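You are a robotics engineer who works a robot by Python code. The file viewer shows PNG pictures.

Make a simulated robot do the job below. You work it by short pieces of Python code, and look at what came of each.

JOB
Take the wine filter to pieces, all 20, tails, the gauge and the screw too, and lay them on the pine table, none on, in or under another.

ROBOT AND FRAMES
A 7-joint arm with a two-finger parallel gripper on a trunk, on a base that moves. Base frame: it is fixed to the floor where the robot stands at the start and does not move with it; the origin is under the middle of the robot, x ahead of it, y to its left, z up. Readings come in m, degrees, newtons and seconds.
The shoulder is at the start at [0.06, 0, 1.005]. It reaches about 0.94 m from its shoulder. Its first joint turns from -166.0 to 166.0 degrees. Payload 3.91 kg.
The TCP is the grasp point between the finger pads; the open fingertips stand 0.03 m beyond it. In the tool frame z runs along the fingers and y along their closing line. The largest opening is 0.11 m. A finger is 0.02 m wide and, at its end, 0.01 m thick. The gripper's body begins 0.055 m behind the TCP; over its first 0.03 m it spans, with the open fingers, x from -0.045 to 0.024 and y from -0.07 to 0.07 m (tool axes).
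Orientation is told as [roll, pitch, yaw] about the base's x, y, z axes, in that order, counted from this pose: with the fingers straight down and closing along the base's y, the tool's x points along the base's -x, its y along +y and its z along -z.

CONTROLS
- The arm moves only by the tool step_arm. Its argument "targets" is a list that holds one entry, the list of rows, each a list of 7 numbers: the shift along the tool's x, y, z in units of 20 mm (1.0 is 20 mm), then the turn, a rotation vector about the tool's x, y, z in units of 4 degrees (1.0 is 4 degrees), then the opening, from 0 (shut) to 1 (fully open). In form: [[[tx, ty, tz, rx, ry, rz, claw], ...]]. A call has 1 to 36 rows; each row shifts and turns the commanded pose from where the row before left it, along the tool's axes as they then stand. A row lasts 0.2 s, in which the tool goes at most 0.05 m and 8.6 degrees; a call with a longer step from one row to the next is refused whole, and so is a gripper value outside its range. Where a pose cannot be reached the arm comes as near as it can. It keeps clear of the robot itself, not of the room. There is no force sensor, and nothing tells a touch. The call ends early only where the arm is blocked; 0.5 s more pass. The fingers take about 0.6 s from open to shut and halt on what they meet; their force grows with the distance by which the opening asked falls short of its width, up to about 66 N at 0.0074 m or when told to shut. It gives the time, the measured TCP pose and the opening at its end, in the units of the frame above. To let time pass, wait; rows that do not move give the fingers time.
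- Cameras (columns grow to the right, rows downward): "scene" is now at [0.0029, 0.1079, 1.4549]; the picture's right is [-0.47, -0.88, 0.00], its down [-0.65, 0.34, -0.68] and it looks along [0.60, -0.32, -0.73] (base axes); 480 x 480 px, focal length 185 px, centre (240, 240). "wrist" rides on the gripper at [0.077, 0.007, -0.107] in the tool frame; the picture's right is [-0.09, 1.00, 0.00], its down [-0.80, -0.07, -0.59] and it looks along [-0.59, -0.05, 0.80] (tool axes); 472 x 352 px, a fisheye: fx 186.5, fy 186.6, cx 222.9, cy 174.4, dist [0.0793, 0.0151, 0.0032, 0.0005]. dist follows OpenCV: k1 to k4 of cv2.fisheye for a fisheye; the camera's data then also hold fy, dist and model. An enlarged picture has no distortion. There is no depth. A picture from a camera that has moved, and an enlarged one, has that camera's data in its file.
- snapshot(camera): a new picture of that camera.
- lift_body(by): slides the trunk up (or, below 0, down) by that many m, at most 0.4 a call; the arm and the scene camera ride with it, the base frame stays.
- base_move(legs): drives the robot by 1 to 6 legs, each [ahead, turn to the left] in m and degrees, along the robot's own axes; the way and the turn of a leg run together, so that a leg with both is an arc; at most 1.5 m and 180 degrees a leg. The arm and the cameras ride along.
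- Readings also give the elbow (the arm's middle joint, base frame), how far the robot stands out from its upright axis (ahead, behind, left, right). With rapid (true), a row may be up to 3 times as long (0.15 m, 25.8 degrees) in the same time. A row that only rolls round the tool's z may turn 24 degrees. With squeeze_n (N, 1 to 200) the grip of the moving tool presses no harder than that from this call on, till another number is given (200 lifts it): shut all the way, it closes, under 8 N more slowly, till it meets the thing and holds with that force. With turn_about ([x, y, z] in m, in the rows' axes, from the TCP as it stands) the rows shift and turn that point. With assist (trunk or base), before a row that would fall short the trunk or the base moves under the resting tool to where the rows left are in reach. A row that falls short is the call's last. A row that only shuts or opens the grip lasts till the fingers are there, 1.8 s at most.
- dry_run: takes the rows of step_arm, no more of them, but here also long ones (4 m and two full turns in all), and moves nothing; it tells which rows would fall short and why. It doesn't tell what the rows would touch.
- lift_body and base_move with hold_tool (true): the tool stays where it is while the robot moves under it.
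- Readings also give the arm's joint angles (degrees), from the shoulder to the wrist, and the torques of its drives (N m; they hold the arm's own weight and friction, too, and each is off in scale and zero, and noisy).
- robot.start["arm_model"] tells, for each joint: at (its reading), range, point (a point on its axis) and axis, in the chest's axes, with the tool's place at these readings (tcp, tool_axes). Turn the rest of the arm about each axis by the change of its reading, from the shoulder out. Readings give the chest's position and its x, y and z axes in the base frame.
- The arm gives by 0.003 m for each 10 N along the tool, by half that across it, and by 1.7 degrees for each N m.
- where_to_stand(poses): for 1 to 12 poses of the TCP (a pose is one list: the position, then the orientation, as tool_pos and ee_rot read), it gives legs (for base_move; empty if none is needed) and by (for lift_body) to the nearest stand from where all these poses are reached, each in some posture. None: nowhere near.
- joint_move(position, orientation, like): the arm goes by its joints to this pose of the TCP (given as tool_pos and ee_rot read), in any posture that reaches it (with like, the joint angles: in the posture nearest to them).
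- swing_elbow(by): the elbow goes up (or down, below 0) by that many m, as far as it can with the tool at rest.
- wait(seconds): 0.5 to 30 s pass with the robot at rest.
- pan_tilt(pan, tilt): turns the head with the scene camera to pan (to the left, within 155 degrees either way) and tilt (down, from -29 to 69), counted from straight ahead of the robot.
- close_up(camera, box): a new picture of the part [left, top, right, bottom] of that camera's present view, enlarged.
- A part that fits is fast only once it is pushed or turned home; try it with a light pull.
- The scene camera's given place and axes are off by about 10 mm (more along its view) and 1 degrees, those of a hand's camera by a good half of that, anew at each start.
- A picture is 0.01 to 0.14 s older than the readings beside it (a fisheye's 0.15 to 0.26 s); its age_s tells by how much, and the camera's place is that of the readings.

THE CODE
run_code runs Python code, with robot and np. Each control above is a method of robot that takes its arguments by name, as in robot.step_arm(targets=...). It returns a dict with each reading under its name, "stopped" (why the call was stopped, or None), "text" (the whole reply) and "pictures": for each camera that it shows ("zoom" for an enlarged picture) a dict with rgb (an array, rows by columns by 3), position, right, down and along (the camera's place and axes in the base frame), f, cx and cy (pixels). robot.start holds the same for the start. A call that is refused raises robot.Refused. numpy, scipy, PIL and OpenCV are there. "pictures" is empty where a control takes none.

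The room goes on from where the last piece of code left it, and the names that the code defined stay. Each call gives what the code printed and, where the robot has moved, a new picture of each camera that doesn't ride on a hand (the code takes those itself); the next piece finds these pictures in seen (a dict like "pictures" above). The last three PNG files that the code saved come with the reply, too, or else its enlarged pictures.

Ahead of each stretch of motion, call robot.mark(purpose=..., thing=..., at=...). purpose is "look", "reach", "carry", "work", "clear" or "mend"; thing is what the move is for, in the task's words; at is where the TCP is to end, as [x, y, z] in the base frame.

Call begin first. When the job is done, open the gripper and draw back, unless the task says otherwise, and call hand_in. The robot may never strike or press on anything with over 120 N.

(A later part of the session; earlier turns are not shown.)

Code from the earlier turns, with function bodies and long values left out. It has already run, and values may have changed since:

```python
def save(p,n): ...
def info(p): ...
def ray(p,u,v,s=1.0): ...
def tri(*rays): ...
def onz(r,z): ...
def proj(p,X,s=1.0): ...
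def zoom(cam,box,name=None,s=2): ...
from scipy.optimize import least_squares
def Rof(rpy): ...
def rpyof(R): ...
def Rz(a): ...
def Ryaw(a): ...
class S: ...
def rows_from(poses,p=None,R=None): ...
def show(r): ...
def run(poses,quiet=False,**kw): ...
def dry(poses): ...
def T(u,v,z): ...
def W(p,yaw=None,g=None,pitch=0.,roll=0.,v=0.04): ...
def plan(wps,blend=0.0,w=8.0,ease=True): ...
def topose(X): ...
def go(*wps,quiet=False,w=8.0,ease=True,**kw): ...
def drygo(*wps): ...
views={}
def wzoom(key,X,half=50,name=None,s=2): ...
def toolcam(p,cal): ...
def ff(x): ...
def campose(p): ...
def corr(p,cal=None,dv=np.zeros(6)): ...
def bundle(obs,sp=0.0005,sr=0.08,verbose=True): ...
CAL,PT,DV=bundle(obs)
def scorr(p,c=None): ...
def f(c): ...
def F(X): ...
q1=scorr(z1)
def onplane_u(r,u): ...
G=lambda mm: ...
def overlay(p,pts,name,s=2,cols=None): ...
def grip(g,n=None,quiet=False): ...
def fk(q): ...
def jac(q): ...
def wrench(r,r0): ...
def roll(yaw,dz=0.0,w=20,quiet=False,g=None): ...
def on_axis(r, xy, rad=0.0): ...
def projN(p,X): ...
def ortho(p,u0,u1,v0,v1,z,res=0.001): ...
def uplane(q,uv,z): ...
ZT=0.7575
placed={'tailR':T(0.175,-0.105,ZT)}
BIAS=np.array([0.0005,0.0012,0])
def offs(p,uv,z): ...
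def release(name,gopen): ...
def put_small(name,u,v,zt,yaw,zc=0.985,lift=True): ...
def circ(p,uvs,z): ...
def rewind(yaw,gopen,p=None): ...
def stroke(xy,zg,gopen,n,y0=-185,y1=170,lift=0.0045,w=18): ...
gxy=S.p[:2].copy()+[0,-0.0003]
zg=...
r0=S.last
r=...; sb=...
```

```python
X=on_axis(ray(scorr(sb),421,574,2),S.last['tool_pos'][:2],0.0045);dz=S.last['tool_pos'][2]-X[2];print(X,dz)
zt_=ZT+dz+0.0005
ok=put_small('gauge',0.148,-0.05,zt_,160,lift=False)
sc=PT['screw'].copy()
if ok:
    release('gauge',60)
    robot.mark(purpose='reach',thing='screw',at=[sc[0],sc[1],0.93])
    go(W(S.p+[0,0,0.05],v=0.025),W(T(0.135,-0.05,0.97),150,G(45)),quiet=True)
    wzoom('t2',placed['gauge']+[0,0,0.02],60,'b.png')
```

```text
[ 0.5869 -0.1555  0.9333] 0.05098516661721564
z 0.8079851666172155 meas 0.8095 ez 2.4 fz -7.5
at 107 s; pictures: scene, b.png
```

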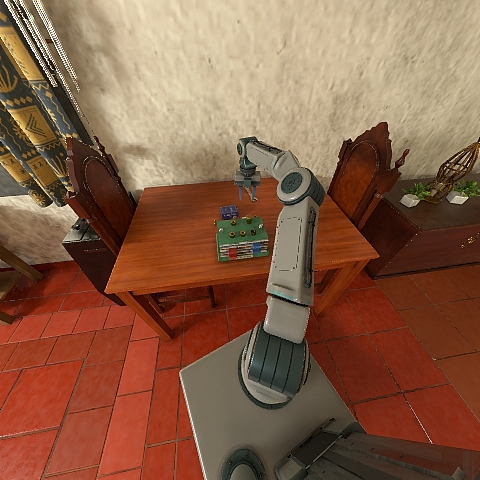

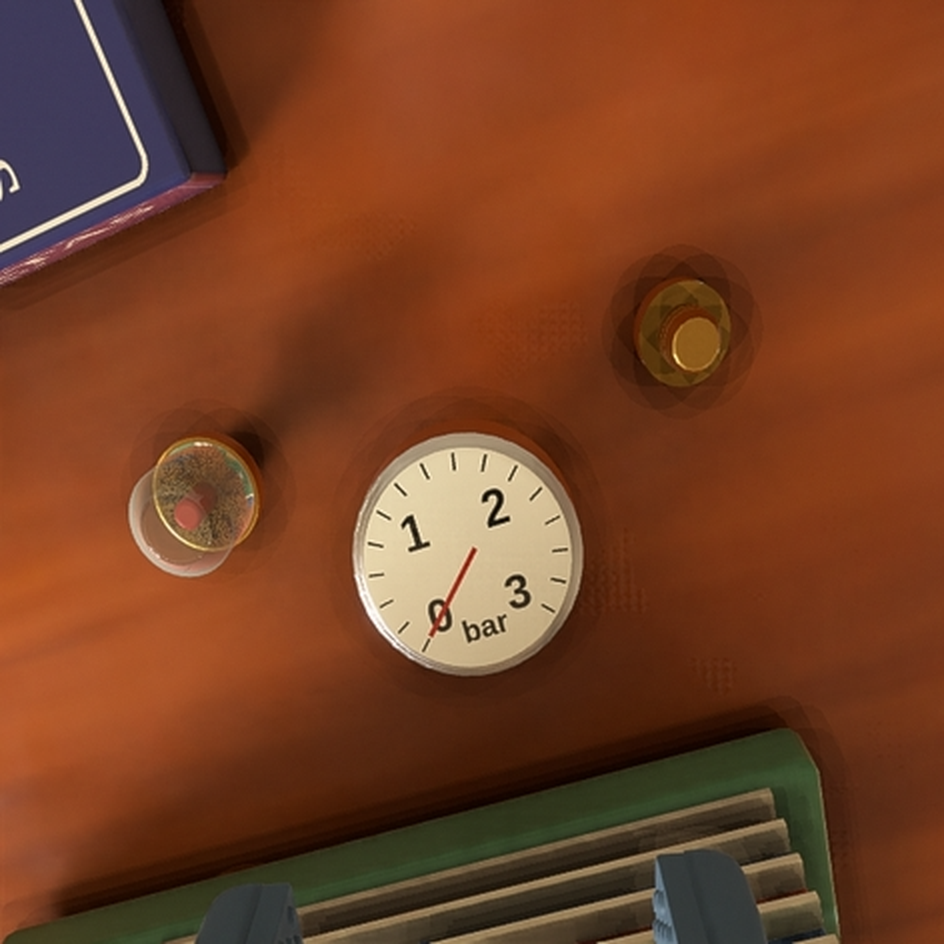

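```python
try:
    go(W(np.r_[sc[:2],0.955]-BIAS,-190,G(38)),w=20)
except robot.Refused as e:
    print(e)
p=wzoom('t1',sc,45); overlay(corr(p),[sc],'a.png')
```

```text
row 1 steps farther than a row can; nothing moved
at 107 s; pictures: scene, a.png
```

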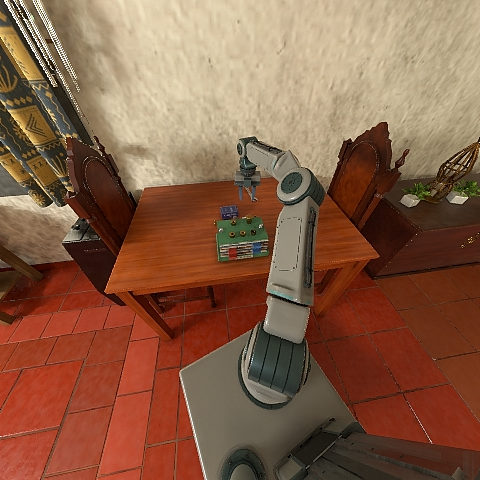

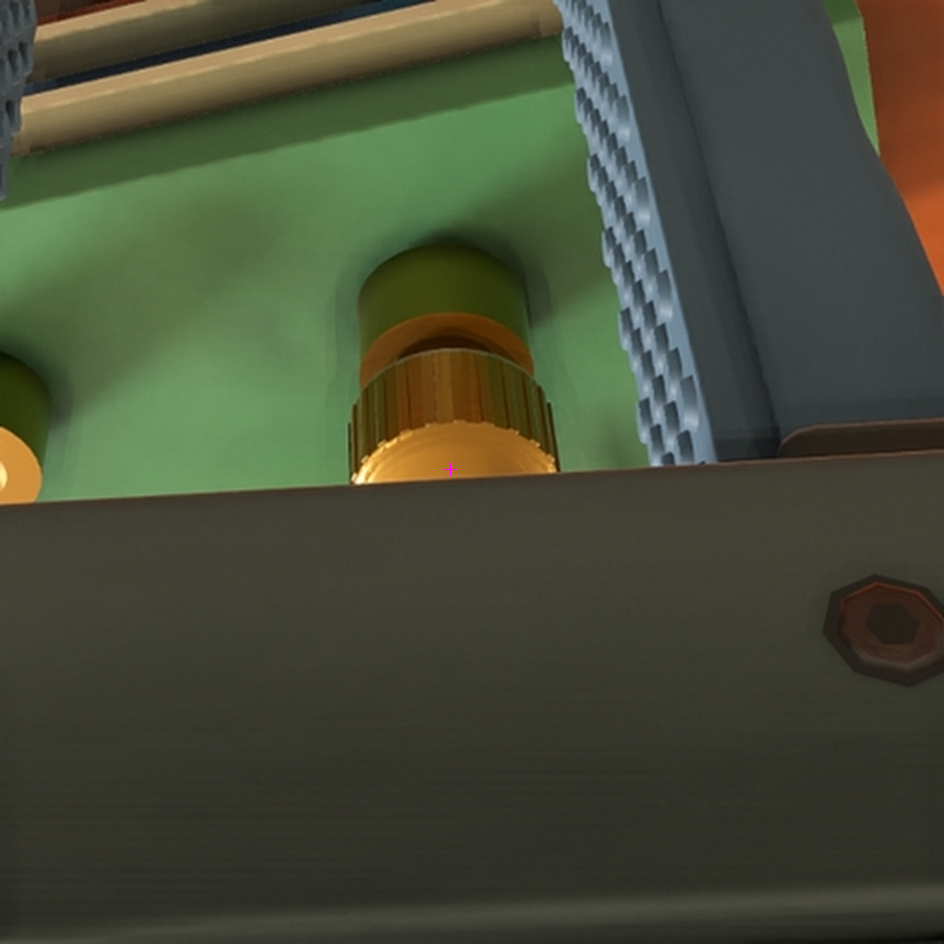

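```python
go(W(np.r_[sc[:2],0.955]-BIAS,-190,G(38)),w=18,rapid=True)
p=wzoom('t1',sc,45); overlay(corr(p),[sc],'a.png')
```

```text
t 111.1 pos [ 0.5707 -0.2271  0.9535] err mm [ 1.3  1.1 -1.5] rot [0.3, -0.2, 169.9] rerr [-0.3  0.2 -0.1] open 0.038
   q [16.0, 33.3, -11.5, 87.6, 7.0, 59.9, 160.9] tau [0.44, -19.7, -0.44, -7.94, -0.05, -0.03, -0.08] chest z 1.0046
at 111 s; pictures: scene, a.png
```

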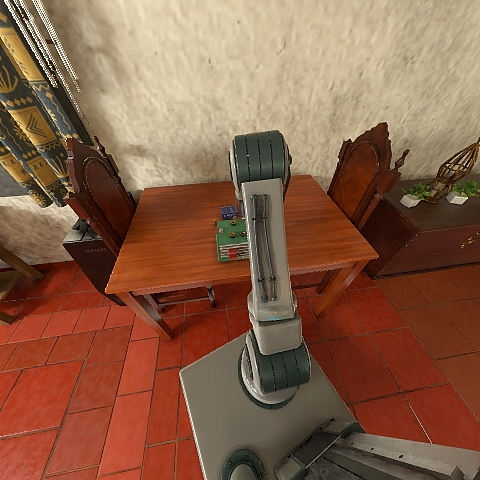

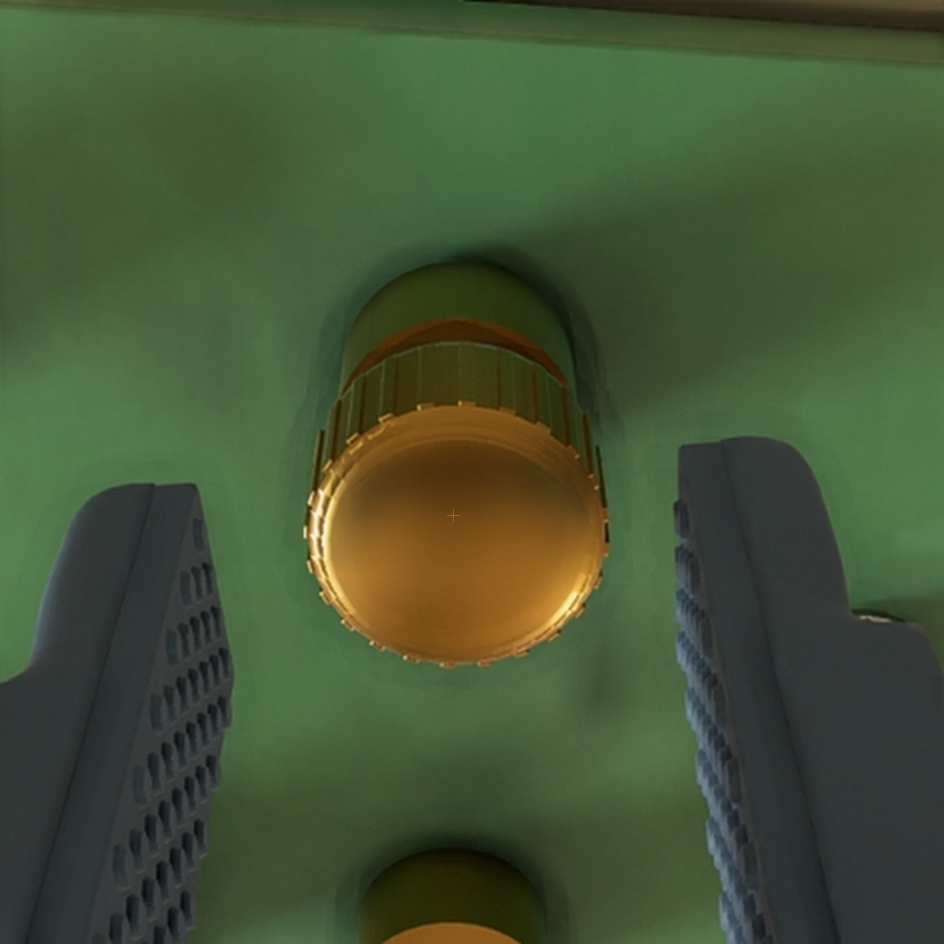

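```python
d,c=circ(views['t1'],[(309,535),(606,535),(458,405),(458,662)],0.9142);print(d,c)
sxy=c[:2]-BIAS[:2]
go(W(np.r_[sxy,0.9300],v=0.02),quiet=True)
r0=grip(0,45)
robot.mark(purpose='work',thing='screw',at=[S.p[0],S.p[1],0.94])
r=go(W(S.p+[0,0,0.0003],-160),W(S.p+[0,0,0.0018],75),W(S.p+[0,0,0.0045],163),w=17)
print('rise',r['tool_pos'][2]-r0['tool_pos'][2])
sb=zoom('scene',[236,205,266,235],'c.png')
```

```text
[-0.0029 -0.0003] [ 0.5681 -0.227   0.0132]
t 113.1 pos [ 0.5692 -0.2268  0.9289] err mm [ 1.6  1.4 -1.1] rot [0.1, -0.2, 169.9] rerr [-0.1  0.2 -0.1] open 0.0251
   q [16.0, 34.8, -11.4, 89.5, 7.6, 56.5, 160.3] tau [0.0, -20.03, -0.85, -7.67, -0.07, -0.07, -0.05] chest z 1.0046 
t 117.9 pos [ 0.5695 -0.2268  0.9307] err mm [ 1.9  1.4 -3.8] rot [0.2, -0.2, 163.1] rerr [-0.1  0.2  0.1] open 0.0251
   q [63.7, 53.1, 66.7, 89.5, -50.7, 72.1, -151.7] tau [1.02, -22.75, 9.28, -8.84, -0.5, -0.24, -0.08] chest z 1.005 
rise 0.0018000000000000238
at 118 s; pictures: scene, c.png
```

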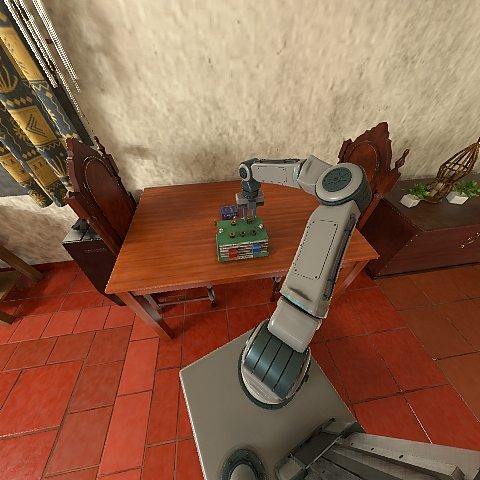

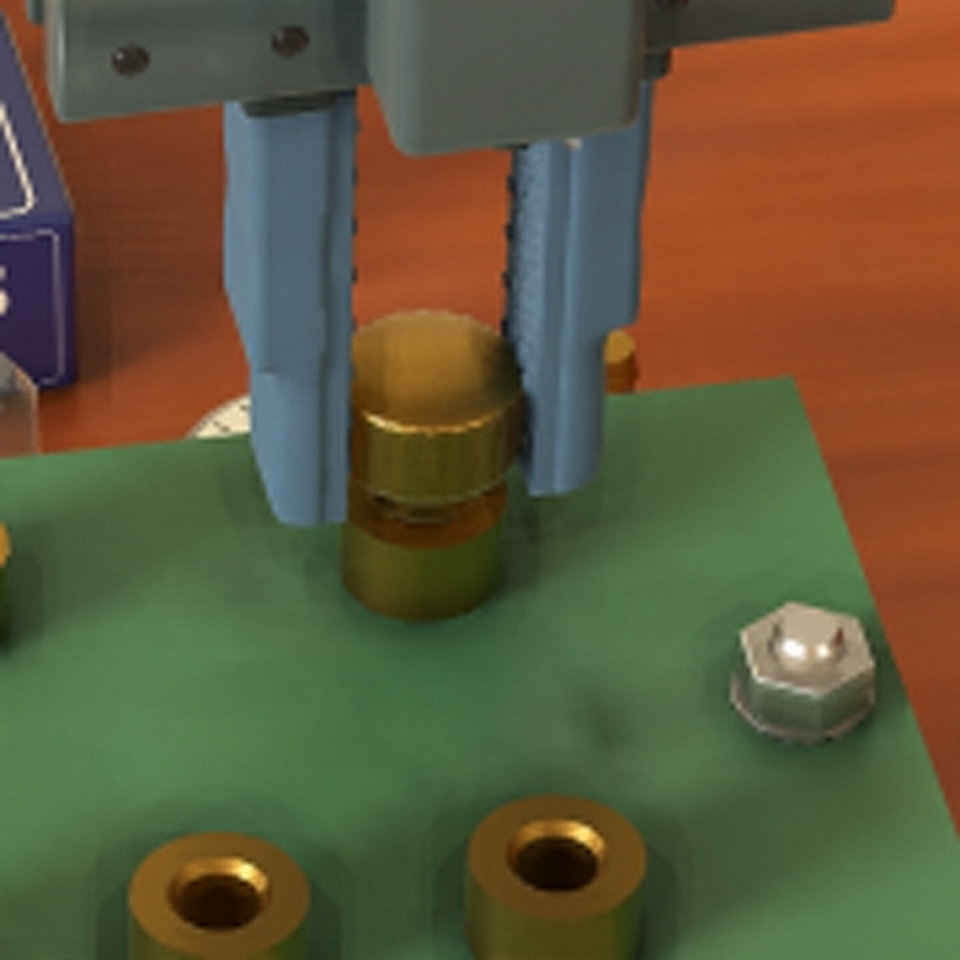

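```python
sxy=sxy+[0.0006,0]
zg=0.9314
for i in range(3):
    rise=stroke(sxy,zg,35,45,y0=-190,y1=163)
    if rise>0.003 or S.last['joint torques'][1]>-20.6: break
    zg+=0.0014
sb=zoom('scene',[236,205,266,235],'c.png')
```

```text
t 122.6 pos [ 0.5689 -0.2263  0.93  ] err mm [ 0.7  1.9 -1.4] rot [0.1, 0.1, 169.9] rerr [-0.1 -0.1 -0.1] open 0.035
   q [16.6, 34.7, -10.6, 89.4, 7.2, 56.6, 160.6] tau [-0.07, -19.41, -0.91, -7.83, -0.02, -0.08, -0.06] chest z 1.0055 
t 127.7 pos [ 0.5688 -0.2272  0.9316] err mm [ 0.6  1.  -4.3] rot [0.0, 0.0, 163.0] rerr [0. 0. 0.] open 0.0252
   q [63.8, 53.0, 66.8, 89.4, -50.5, 72.0, -151.8] tau [1.1, -22.71, 8.77, -8.69, -0.59, -0.02, -0.06] chest z 1.0054 
   >> opening 0.0254 rise mm 1.8 of 4.5
t 132.4 pos [ 0.569  -0.2271  0.9309] err mm [ 0.8  1.1 -1.9] rot [0.1, 0.0, 170.1] rerr [-0.1  0.   0.1] open 0.035
   q [16.4, 34.6, -11.0, 89.5, 7.2, 56.6, 160.5] tau [0.13, -19.62, -1.05, -7.73, -0.12, -0.06, -0.07] chest z 1.0055 
t 137.7 pos [ 0.5691 -0.2271  0.9329] err mm [ 0.9  1.1 -4.4] rot [0.3, -0.1, 163.4] rerr [-0.3  0.2  0.4] open 0.0254
   q [63.5, 52.7, 66.5, 89.3, -50.2, 72.1, -152.1] tau [0.87, -21.59, 8.5, -7.89, -0.35, -0.34, -0.06] chest z 1.0038 
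   >> opening 0.0254 rise mm 2.1 of 4.5
t 142.2 pos [ 0.5689 -0.2269  0.9301] err mm [ 0.7  1.3 -4.1] rot [0.1, -0.2, 170.1] rerr [-0.1  0.2  0.1] open 0.0352
   q [15.8, 34.8, -11.8, 89.2, 7.8, 56.9, 160.0] tau [0.27, -19.52, -1.13, -7.6, -0.11, -0.07, -0.04] chest z 1.0062 
t 148.5 pos [ 0.569  -0.227   0.9323] err mm [ 0.8  1.2 -6.4] rot [0.2, 0.0, 163.5] rerr [-0.2  0.1  0.5] open 0.0248
   q [64.0, 53.2, 67.6, 89.5, -51.1, 72.6, -151.7] tau [0.49, -23.42, 9.67, -8.21, 0.04, 0.51, -0.06] chest z 1.0041 
   >> opening 0.0248 rise mm 2.3 of 4.5
at 148 s; pictures: scene, c.png
```

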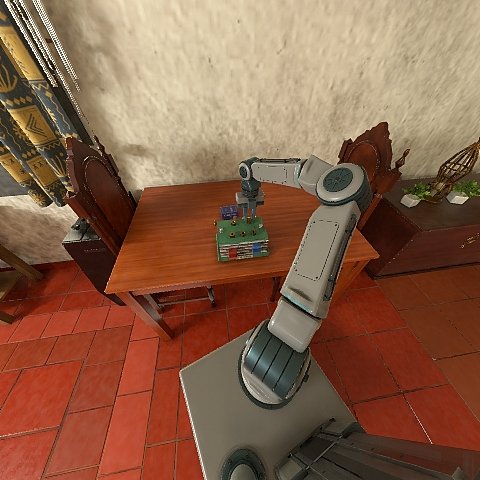

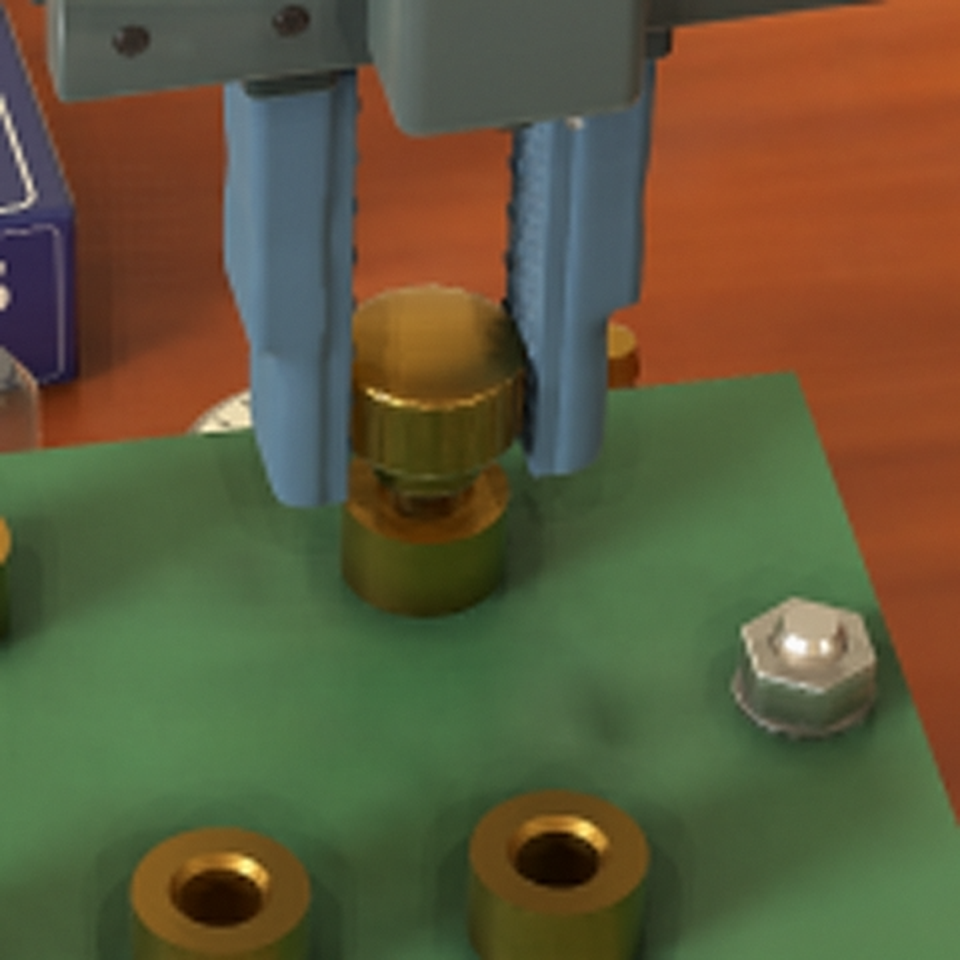

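```python
def sync(k=1.0,axes=(0,1,2)):
    e=np.array(S.last['tool_pos'])-S.p
    for a in axes: S.p[a]+=k*e[a]
S.p+=np.array([0.0008,0.0012,-0.0035]); BIAS=np.zeros(3)
sxy=np.array([0.569,-0.227])
def stroke(xy,zg,gopen,n,y0=-185,y1=170,lift=0.0042,w=18):
    rewind(y0,gopen,np.r_[xy,zg])
    sync(0.7,(2,))
    r0=grip(0,n,quiet=True)
    r=go(W(S.p+[0,0,lift*0.3],y0+(y1-y0)*0.75),W(S.p+[0,0,lift],y1),w=w)
    rise=r['tool_pos'][2]-r0['tool_pos'][2]
    print('   >> opening',r0['opening'],'rise mm',round(rise*1000,1),'of',lift*1000)
    return rise
zg=0.934
for i in range(2):
    rise=stroke(sxy,zg,35,45,y0=-190,y1=163)
    if rise>0.003 or S.last['joint torques'][1]>-20.3: break
    zg+=0.0013
sb=zoom('scene',[236,205,266,235],'c.png')
```

```text
t 154.1 pos [ 0.5691 -0.2268  0.9322] err mm [ 0.1  0.2 -1.8] rot [0.1, -0.2, 170.5] rerr [-0.1  0.2  0.5] open 0.0353
   q [16.0, 34.6, -11.5, 89.1, 7.5, 57.2, 159.9] tau [0.13, -19.25, -0.61, -8.21, 0.06, 0.01, -0.01] chest z 1.007 
t 159.2 pos [ 0.5685 -0.2258  0.9395] err mm [-0.5  1.2  2.6] rot [0.2, 0.1, 163.9] rerr [-0.2 -0.   0.9] open 0.0254
   q [64.2, 53.2, 68.1, 89.1, -51.1, 73.2, -152.1] tau [0.24, -19.18, 7.07, -5.76, 0.07, -0.03, -0.01] chest z 1.007 
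   >> opening 0.0253 rise mm 7.4 of 4.2
at 159 s; pictures: scene, c.png
```

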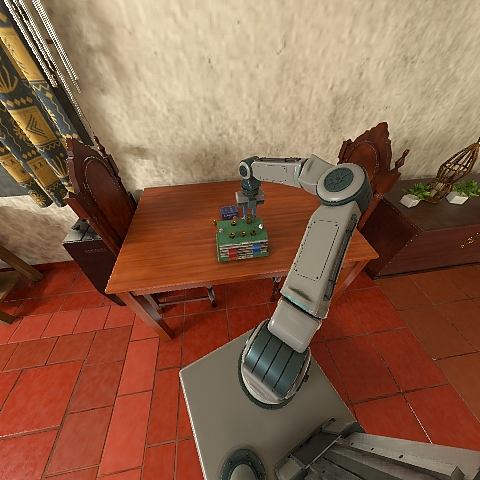

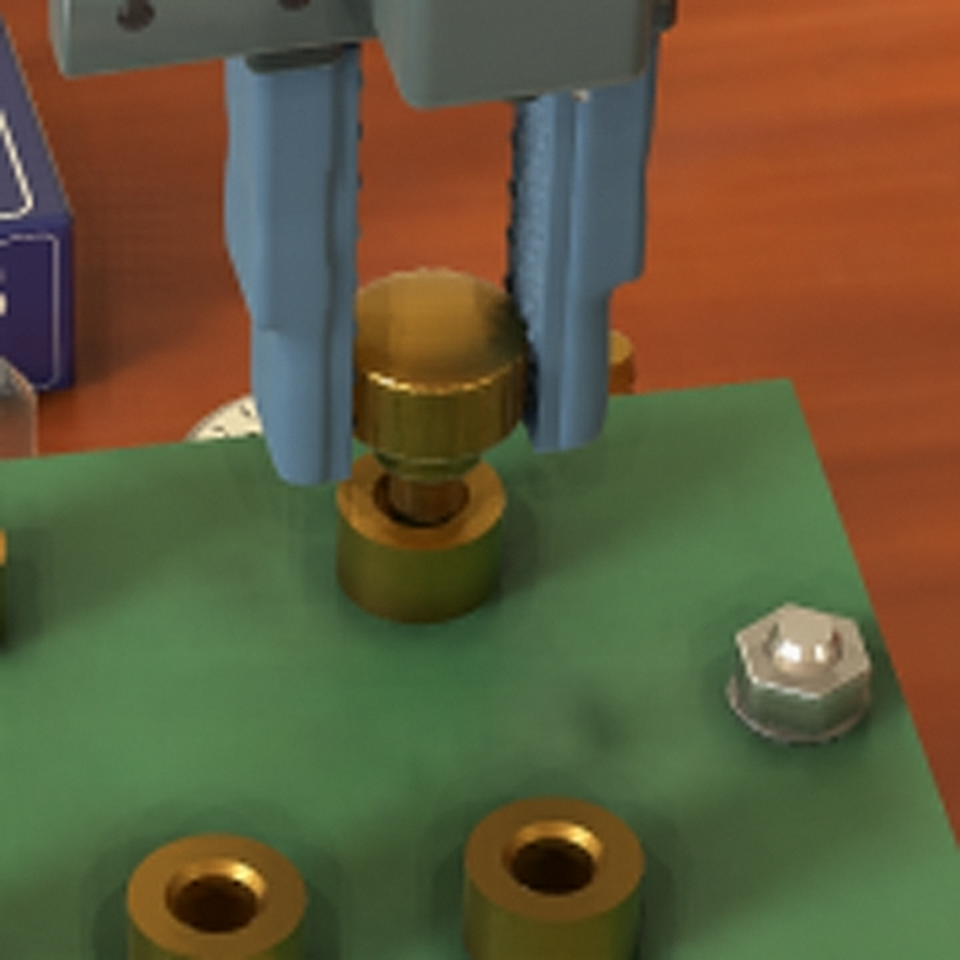

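```python
sync(0.8)
robot.mark(purpose='carry',thing='screw',at=list(T(0.175,0.06,0.802)))
r=go(W(S.p+[0,0,0.008],v=0.008),W([S.p[0],S.p[1],0.975],158,v=0.025))
sb=zoom('scene',[236,200,266,230],'c.png')
```

```text
t 160.4 pos [ 0.5693 -0.2264  0.9751] err mm [ 0.7 -0.4  0.1] rot [0.3, 0.1, 158.6] rerr [-0.3  0.   0.6] open 0.0254
   q [64.2, 50.1, 68.8, 86.7, -47.6, 76.2, -149.2] tau [0.3, -19.03, 6.83, -6.3, -0.06, 0.06, -0.09] chest z 1.007
at 160 s; pictures: scene, c.png
```

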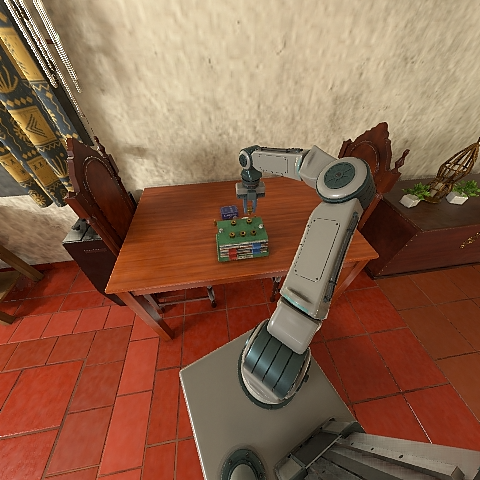

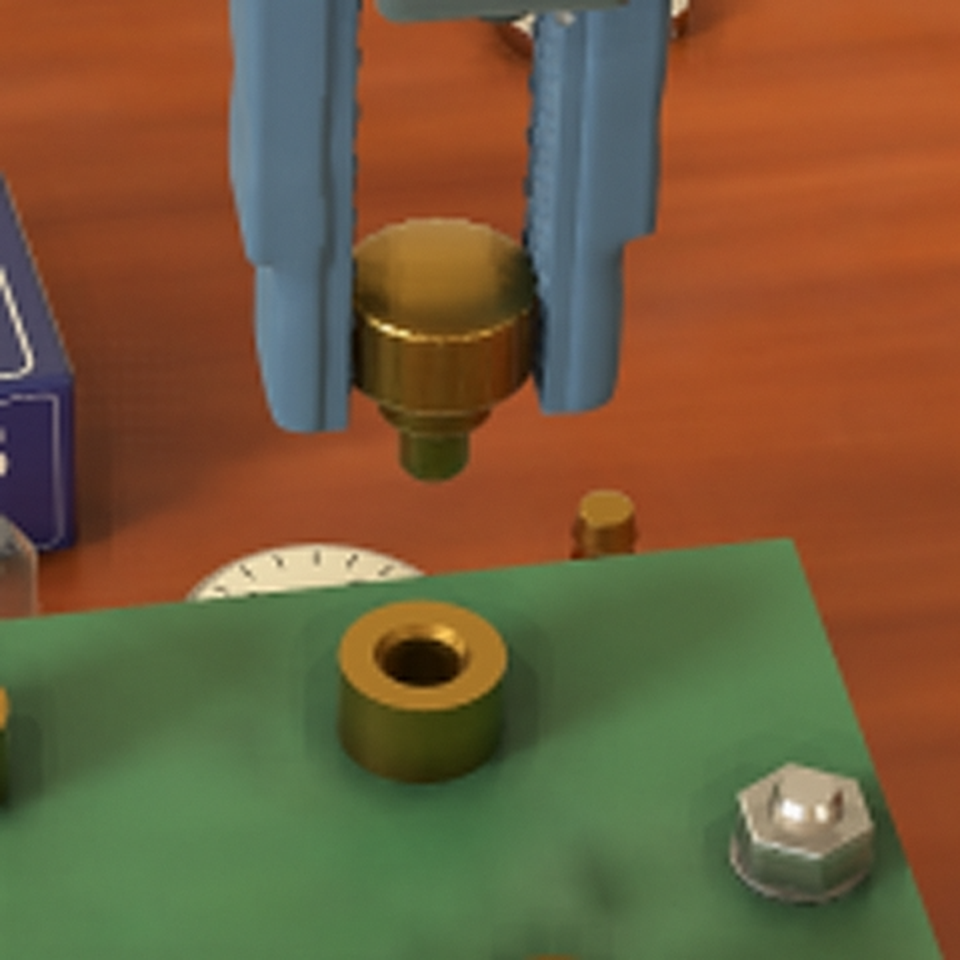

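```python
def syncrot(k=1.0):
    e=np.array(S.last['ee_rot'],float);d=(e-S.e+180)%360-180
    S.e=S.e+k*d;S.R=Rof(S.e)
syncrot(0.8)
X=on_axis(ray(scorr(sb),434,481,2),S.last['tool_pos'][:2],0.0045);dz=S.last['tool_pos'][2]-X[2];print(X,dz)
ok=put_small('screw',0.175,0.061,ZT+dz+0.0015,160,zc=0.975,lift=False)
nL=PT['nutL'].copy();nR=PT['nutR'].copy()
if ok:
    release('screw',34)
    robot.mark(purpose='reach',thing='left nut',at=[nL[0],nL[1],0.91])
    go(W(S.p+[0,0,0.05],v=0.025),W(T(0.15,0.07,0.95),150,G(34)),quiet=True)
    wzoom('t2',placed['screw']+[0,0,0.02],60,'b.png')
    go(W(np.r_[nL[:2],0.94],-170,G(32)),w=18,rapid=True)
    p=wzoom('t1',nL,35); overlay(corr(p),[nL],'a.png')
```

```text
[ 0.5645 -0.2256  0.9275] 0.04763141693990536
z 0.8056314169399053 meas 0.8039 ez -0.4 fz -0.4
z 0.8036314169399053 meas 0.8043 ez 2.0 fz -1.9
t 171.0 pos [ 0.5772 -0.0904  0.9403] err mm [-0.7 -0.5  0.3] rot [-0.1, 0.2, -170.2] rerr [ 0.1 -0.2 -0.2] open 0.0331
   q [9.6, 29.3, -0.5, 96.5, 0.6, 54.1, 159.7] tau [0.43, -18.37, 0.54, -8.08, -0.07, 0.08, -0.09] chest z 1.0047
at 171 s; pictures: scene, b.png, a.png
```

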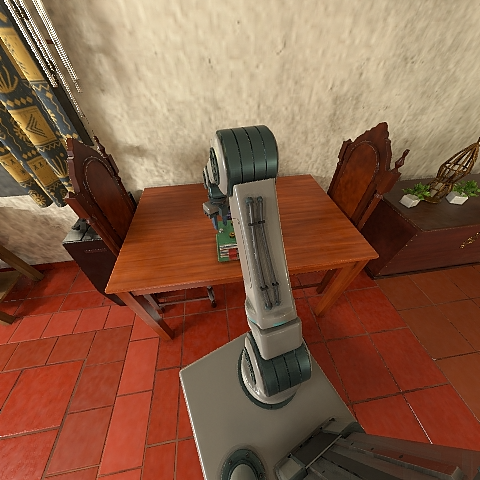

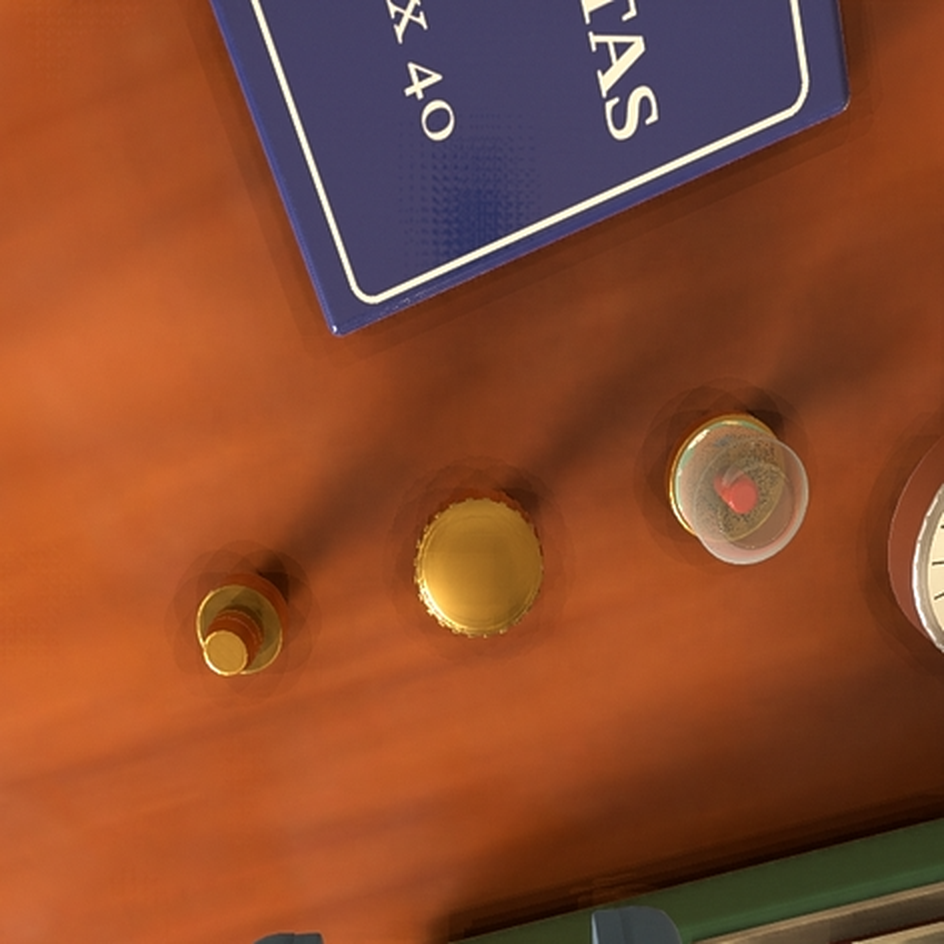

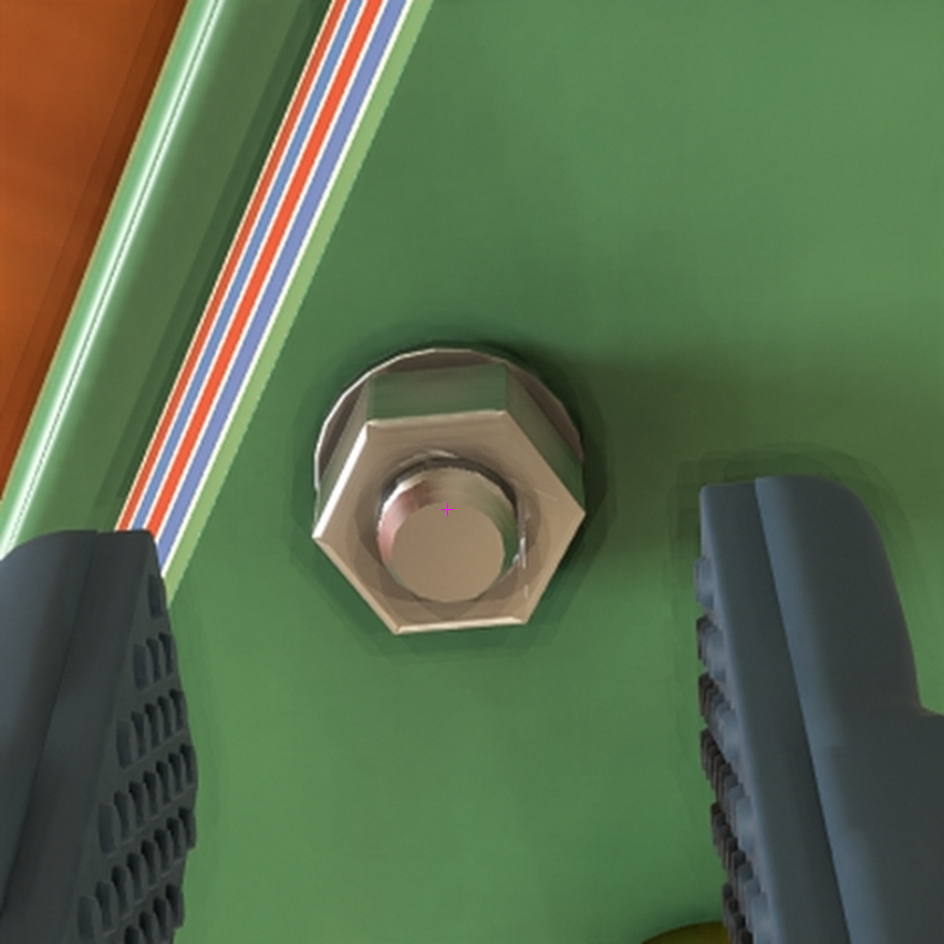

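```python
def hexfit(p,uvs,z=None,af=0.017,x0=None):
    q=corr(p)
    P=np.array([onz(ray(q,*uv,2),z or 0.887) for uv in uvs]);c=P.mean(0)
    a0=np.arctan2(*(P[0]-c)[[1,0]]);sg=np.sign(np.cross(P[0]-c,P[1]-c)[2])
    def f(x):
        zz=z if z else x[2];rr=(x[4] if z else af)/np.sqrt(3)
        return np.concatenate([proj(q,[x[0]+rr*np.cos(x[3]+sg*i*np.pi/3),x[1]+rr*np.sin(x[3]+sg*i*np.pi/3),zz],2)-uv for i,uv in enumerate(uvs)])
    s=least_squares(f,[c[0],c[1],0.887,a0,af],x_scale=0.001)
    return s.x,np.round(s.fun,1)
uv=[(369,421),(505,410),(585,514),(527,624),(395,633),(314,538)]
print(hexfit(views['t1'],uv))
for z in (0.886,0.888,0.89): print(z,hexfit(views['t1'],uv,z)[0])
for z in (0.877,0.879,0.881): print(z,circ(views['t1'],[(315,470),(345,392),(440,348),(520,372),(578,440)],z))
q=corr(views['t1'])
X,e=tri(ray(q,448,553,2),ray(corr(views['v1'],CAL,DV['v1']),668,321,2),ray(corr(views['v3'],CAL,DV['v3']),128,489,2),ray(q1,141,367,2));print(X,e)
```

```text
(array([ 0.5759, -0.0902,  0.8892,  0.7085,  0.017 ]), array([-1.8,  1.9,  2. ,  0.5,  0.5, -0.2, -0.2, -1.5, -0.3,  0.4, -0.2,
       -1.1]))
0.886 [ 0.5742 -0.0903  9.7413  0.7085  0.0174]
0.888 [ 0.5752 -0.0902 -7.9706  0.7085  0.0171]
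0.89 [ 0.5763 -0.0901 -7.9739  0.7085  0.0169]
0.877 (array([-0.0039, -0.0005]), array([ 0.5738, -0.0901,  0.0102]))
0.879 (array([-0.0029, -0.0004]), array([ 0.5748, -0.09  ,  0.0101]))
0.881 (array([-0.0019, -0.0003]), array([ 0.5758, -0.09  ,  0.01  ]))
[ 0.5769 -0.0903  0.8934] [0.001  0.0007 0.0013 0.001 ]
at 171 s; pictures: none, as the robot has not moved
```

```python
sync(0.6)
nxy=np.array([0.5762,-0.0902])
go(W(np.r_[nxy,0.925],-139.4,G(27),v=0.02),W(np.r_[nxy,0.9125],v=0.012),quiet=True)
r0=grip(0,200)
wzoom('t3',np.r_[nxy,0.889],35,'a.png')
if r0['opening']<0.0185:
    robot.mark(purpose='work',thing='left nut',at=list(S.p))
    r=go(W(S.p,-139.4+12),w=3);print(wrench(r,r0))
    wzoom('t4',np.r_[nxy,0.889],35,'b.png')
    sb=zoom('scene',[212,205,274,267],'c.png')
```

```text
t 173.0 pos [ 0.5764 -0.0904  0.9119] err mm [ 0.2 -0.2 -0.6] rot [0.1, 0.1, -138.9] rerr [-0.  -0.1  0.5] open 0.0179
   q [14.0, 31.5, 5.5, 98.0, -3.5, 50.6, 131.8] tau [0.92, -18.0, 0.76, -7.52, 0.19, -0.17, 0.2] chest z 1.0047 
t 174.3 pos [ 0.5764 -0.0905  0.9119] err mm [ 0.2 -0.3 -0.6] rot [0.0, 0.1, -129.0] rerr [ 0.1 -0.1 -1.6] open 0.0176
   q [15.5, 31.6, 7.5, 98.0, -4.8, 50.7, 122.9] tau [0.06, -18.17, 1.48, -7.65, -0.55, 0.0, -0.68] chest z 1.0047 
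[-0.2669 -0.0972  0.8489 -0.1698  0.1232  0.8846]
at 174 s; pictures: scene, a.png, b.png, c.png
```

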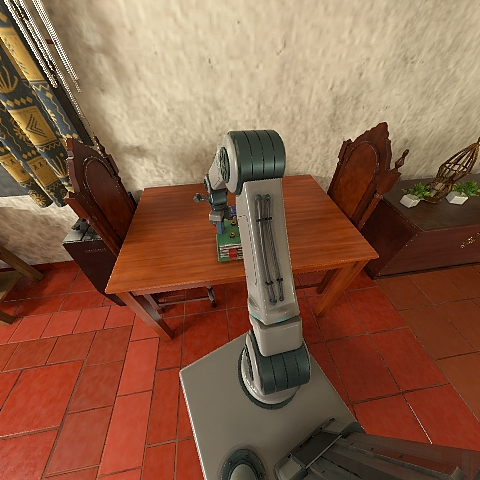

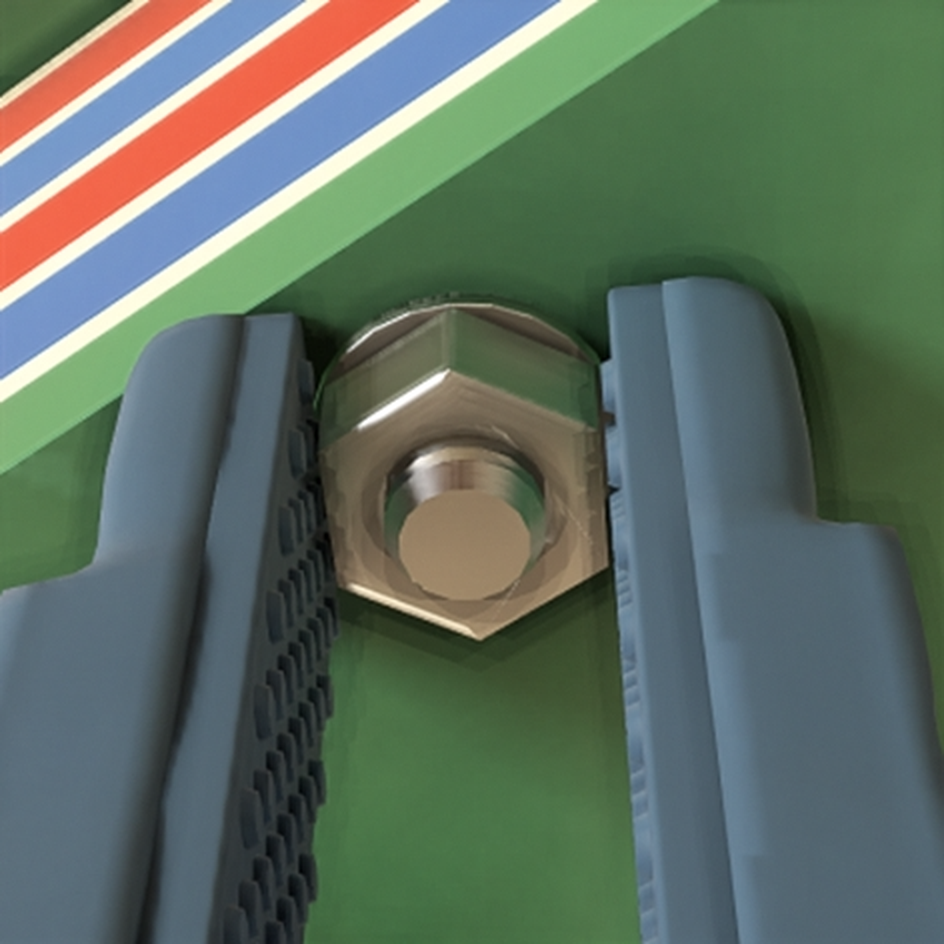

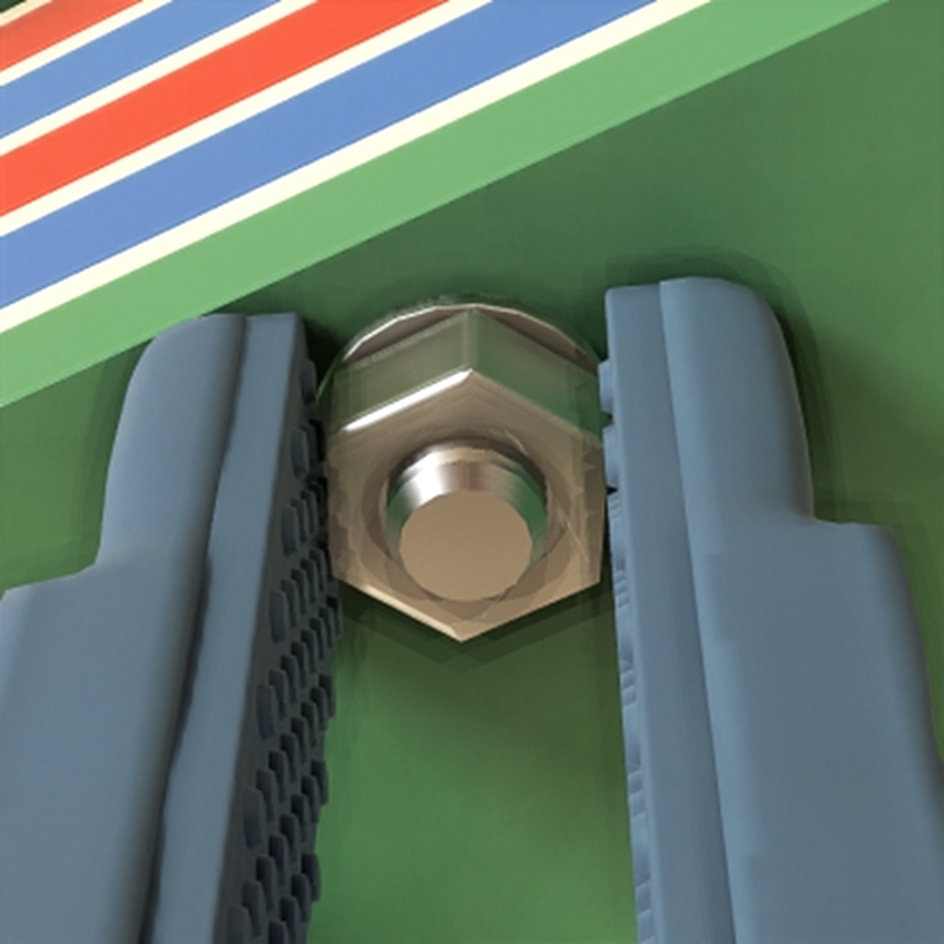

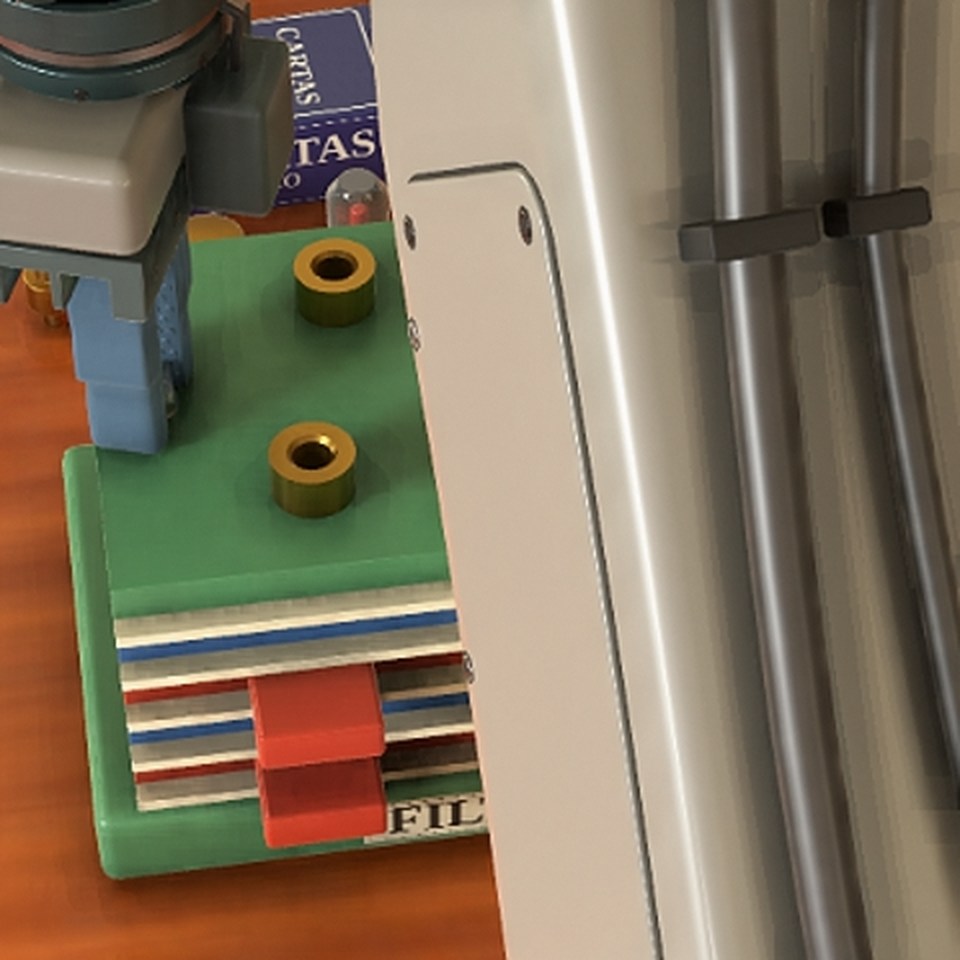

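```python
x,res=hexfit(views['t3'],[(447,370),(604,432),(608,568),(481,638),(338,583),(325,445)]);print(x,np.degrees(x[3]),res)
x,res=hexfit(views['t4'],[(471,371),(604,445),(600,581),(461,641),(330,575),(328,440)]);print(x,np.degrees(x[3]),res)
ang=np.degrees(x[3])
yw=ang+60*np.round((-139.4-ang)/60);print(yw)
robot.mark(purpose='mend',thing='left nut',at=[S.p[0],S.p[1],0.914])
grip(G(25),quiet=True)
go(W(np.r_[nxy,0.9143],yw,v=0.01))
r0=grip(0,200)
wzoom('t3',np.r_[nxy,0.889],35,'a.png')
```

```text
[ 0.5764 -0.0906  0.8885  0.7075  0.017 ] 40.53627631423903 [ 7.1 -1.5 -3.  -1.1  0.3 -1.7 -1.8  0.3  1.   0.1 -3.8  3.9]
[ 0.5762 -0.0908  0.8885  0.7781  0.017 ] 44.581619874622035 [-2.   0.9  3.   1.3 -1.6 -0.7  1.6 -0.4 -0.5 -0.9 -0.5 -0.3]
-135.41838012537795
t 175.7 pos [ 0.5761 -0.0903  0.9138] err mm [-0.1 -0.1 -0.5] rot [0.0, 0.1, -135.4] rerr [ 0.1 -0.1  0. ] open 0.0251
   q [15.5, 31.4, 7.5, 98.2, -4.9, 50.7, 129.5] tau [-0.04, -18.99, 0.82, -7.23, 0.04, -0.03, -0.03] chest z 1.005 
t 176.3 pos [ 0.5777 -0.0894  0.9127] err mm [ 1.5  0.8 -1.6] rot [0.0, 0.1, -135.5] rerr [ 0.1 -0.1 -0.1] open 0.0158
   q [15.5, 31.5, 7.5, 98.0, -4.9, 50.8, 129.5] tau [-0.37, -18.02, 0.79, -7.55, -0.1, -0.12, -0.05] chest z 1.005
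at 176 s; pictures: scene, a.png
```

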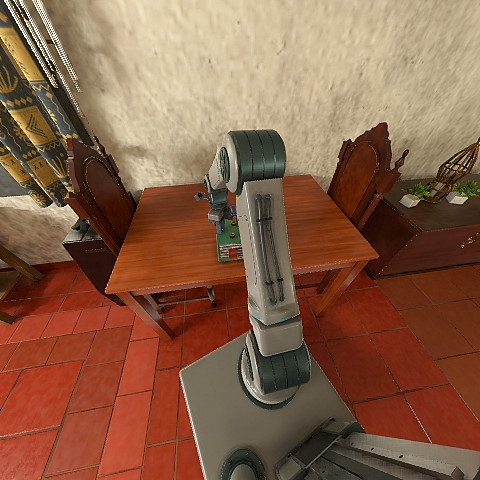

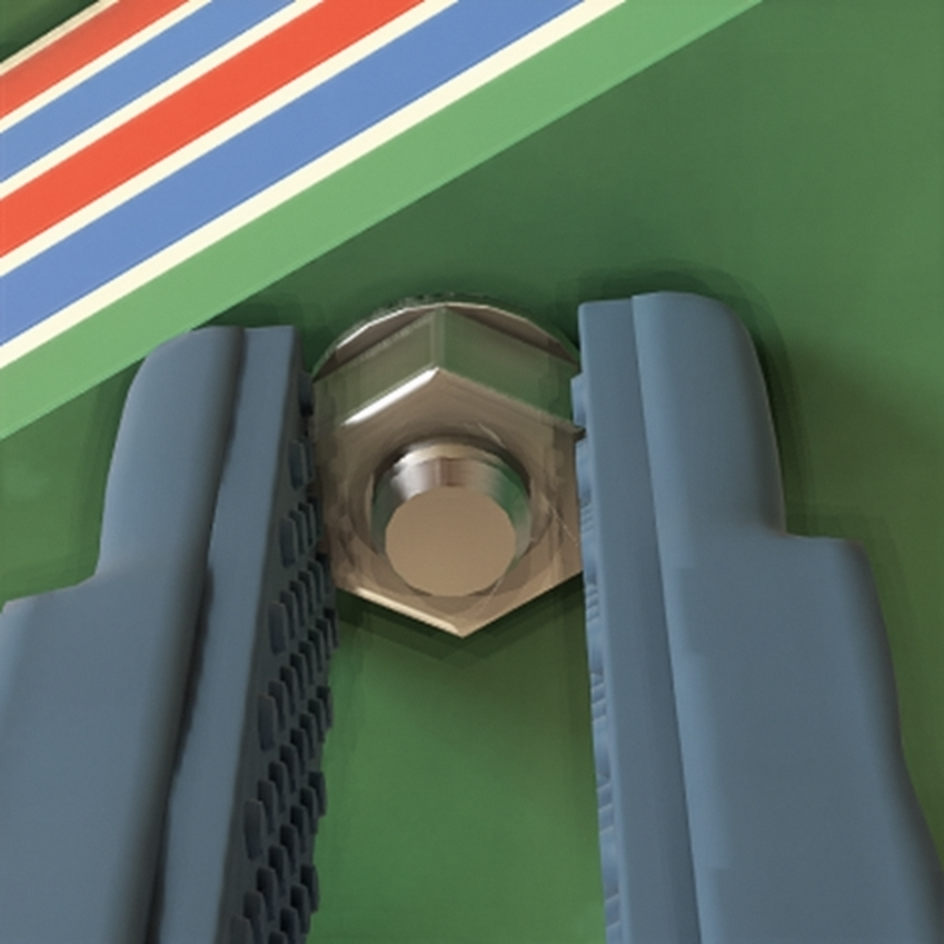

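```python
robot.mark(purpose='work',thing='left nut',at=list(S.p))
r=go(W(S.p,S.e[2]+25),w=5);print(wrench(r,r0))
wzoom('t4',np.r_[nxy,0.889],35,'b.png')
```

```text
t 177.8 pos [ 0.5778 -0.0894  0.9128] err mm [ 1.6  0.8 -1.5] rot [0.0, 0.0, -110.7] rerr [ 0.   0.  -0.3] open 0.0158
   q [19.2, 31.8, 12.5, 98.0, -8.3, 51.0, 107.4] tau [0.26, -18.34, 1.73, -7.24, -0.05, -0.09, -0.08] chest z 1.005 
[-0.8969  0.198   0.39    0.0709 -0.1485  0.0325]
at 178 s; pictures: scene, b.png
```

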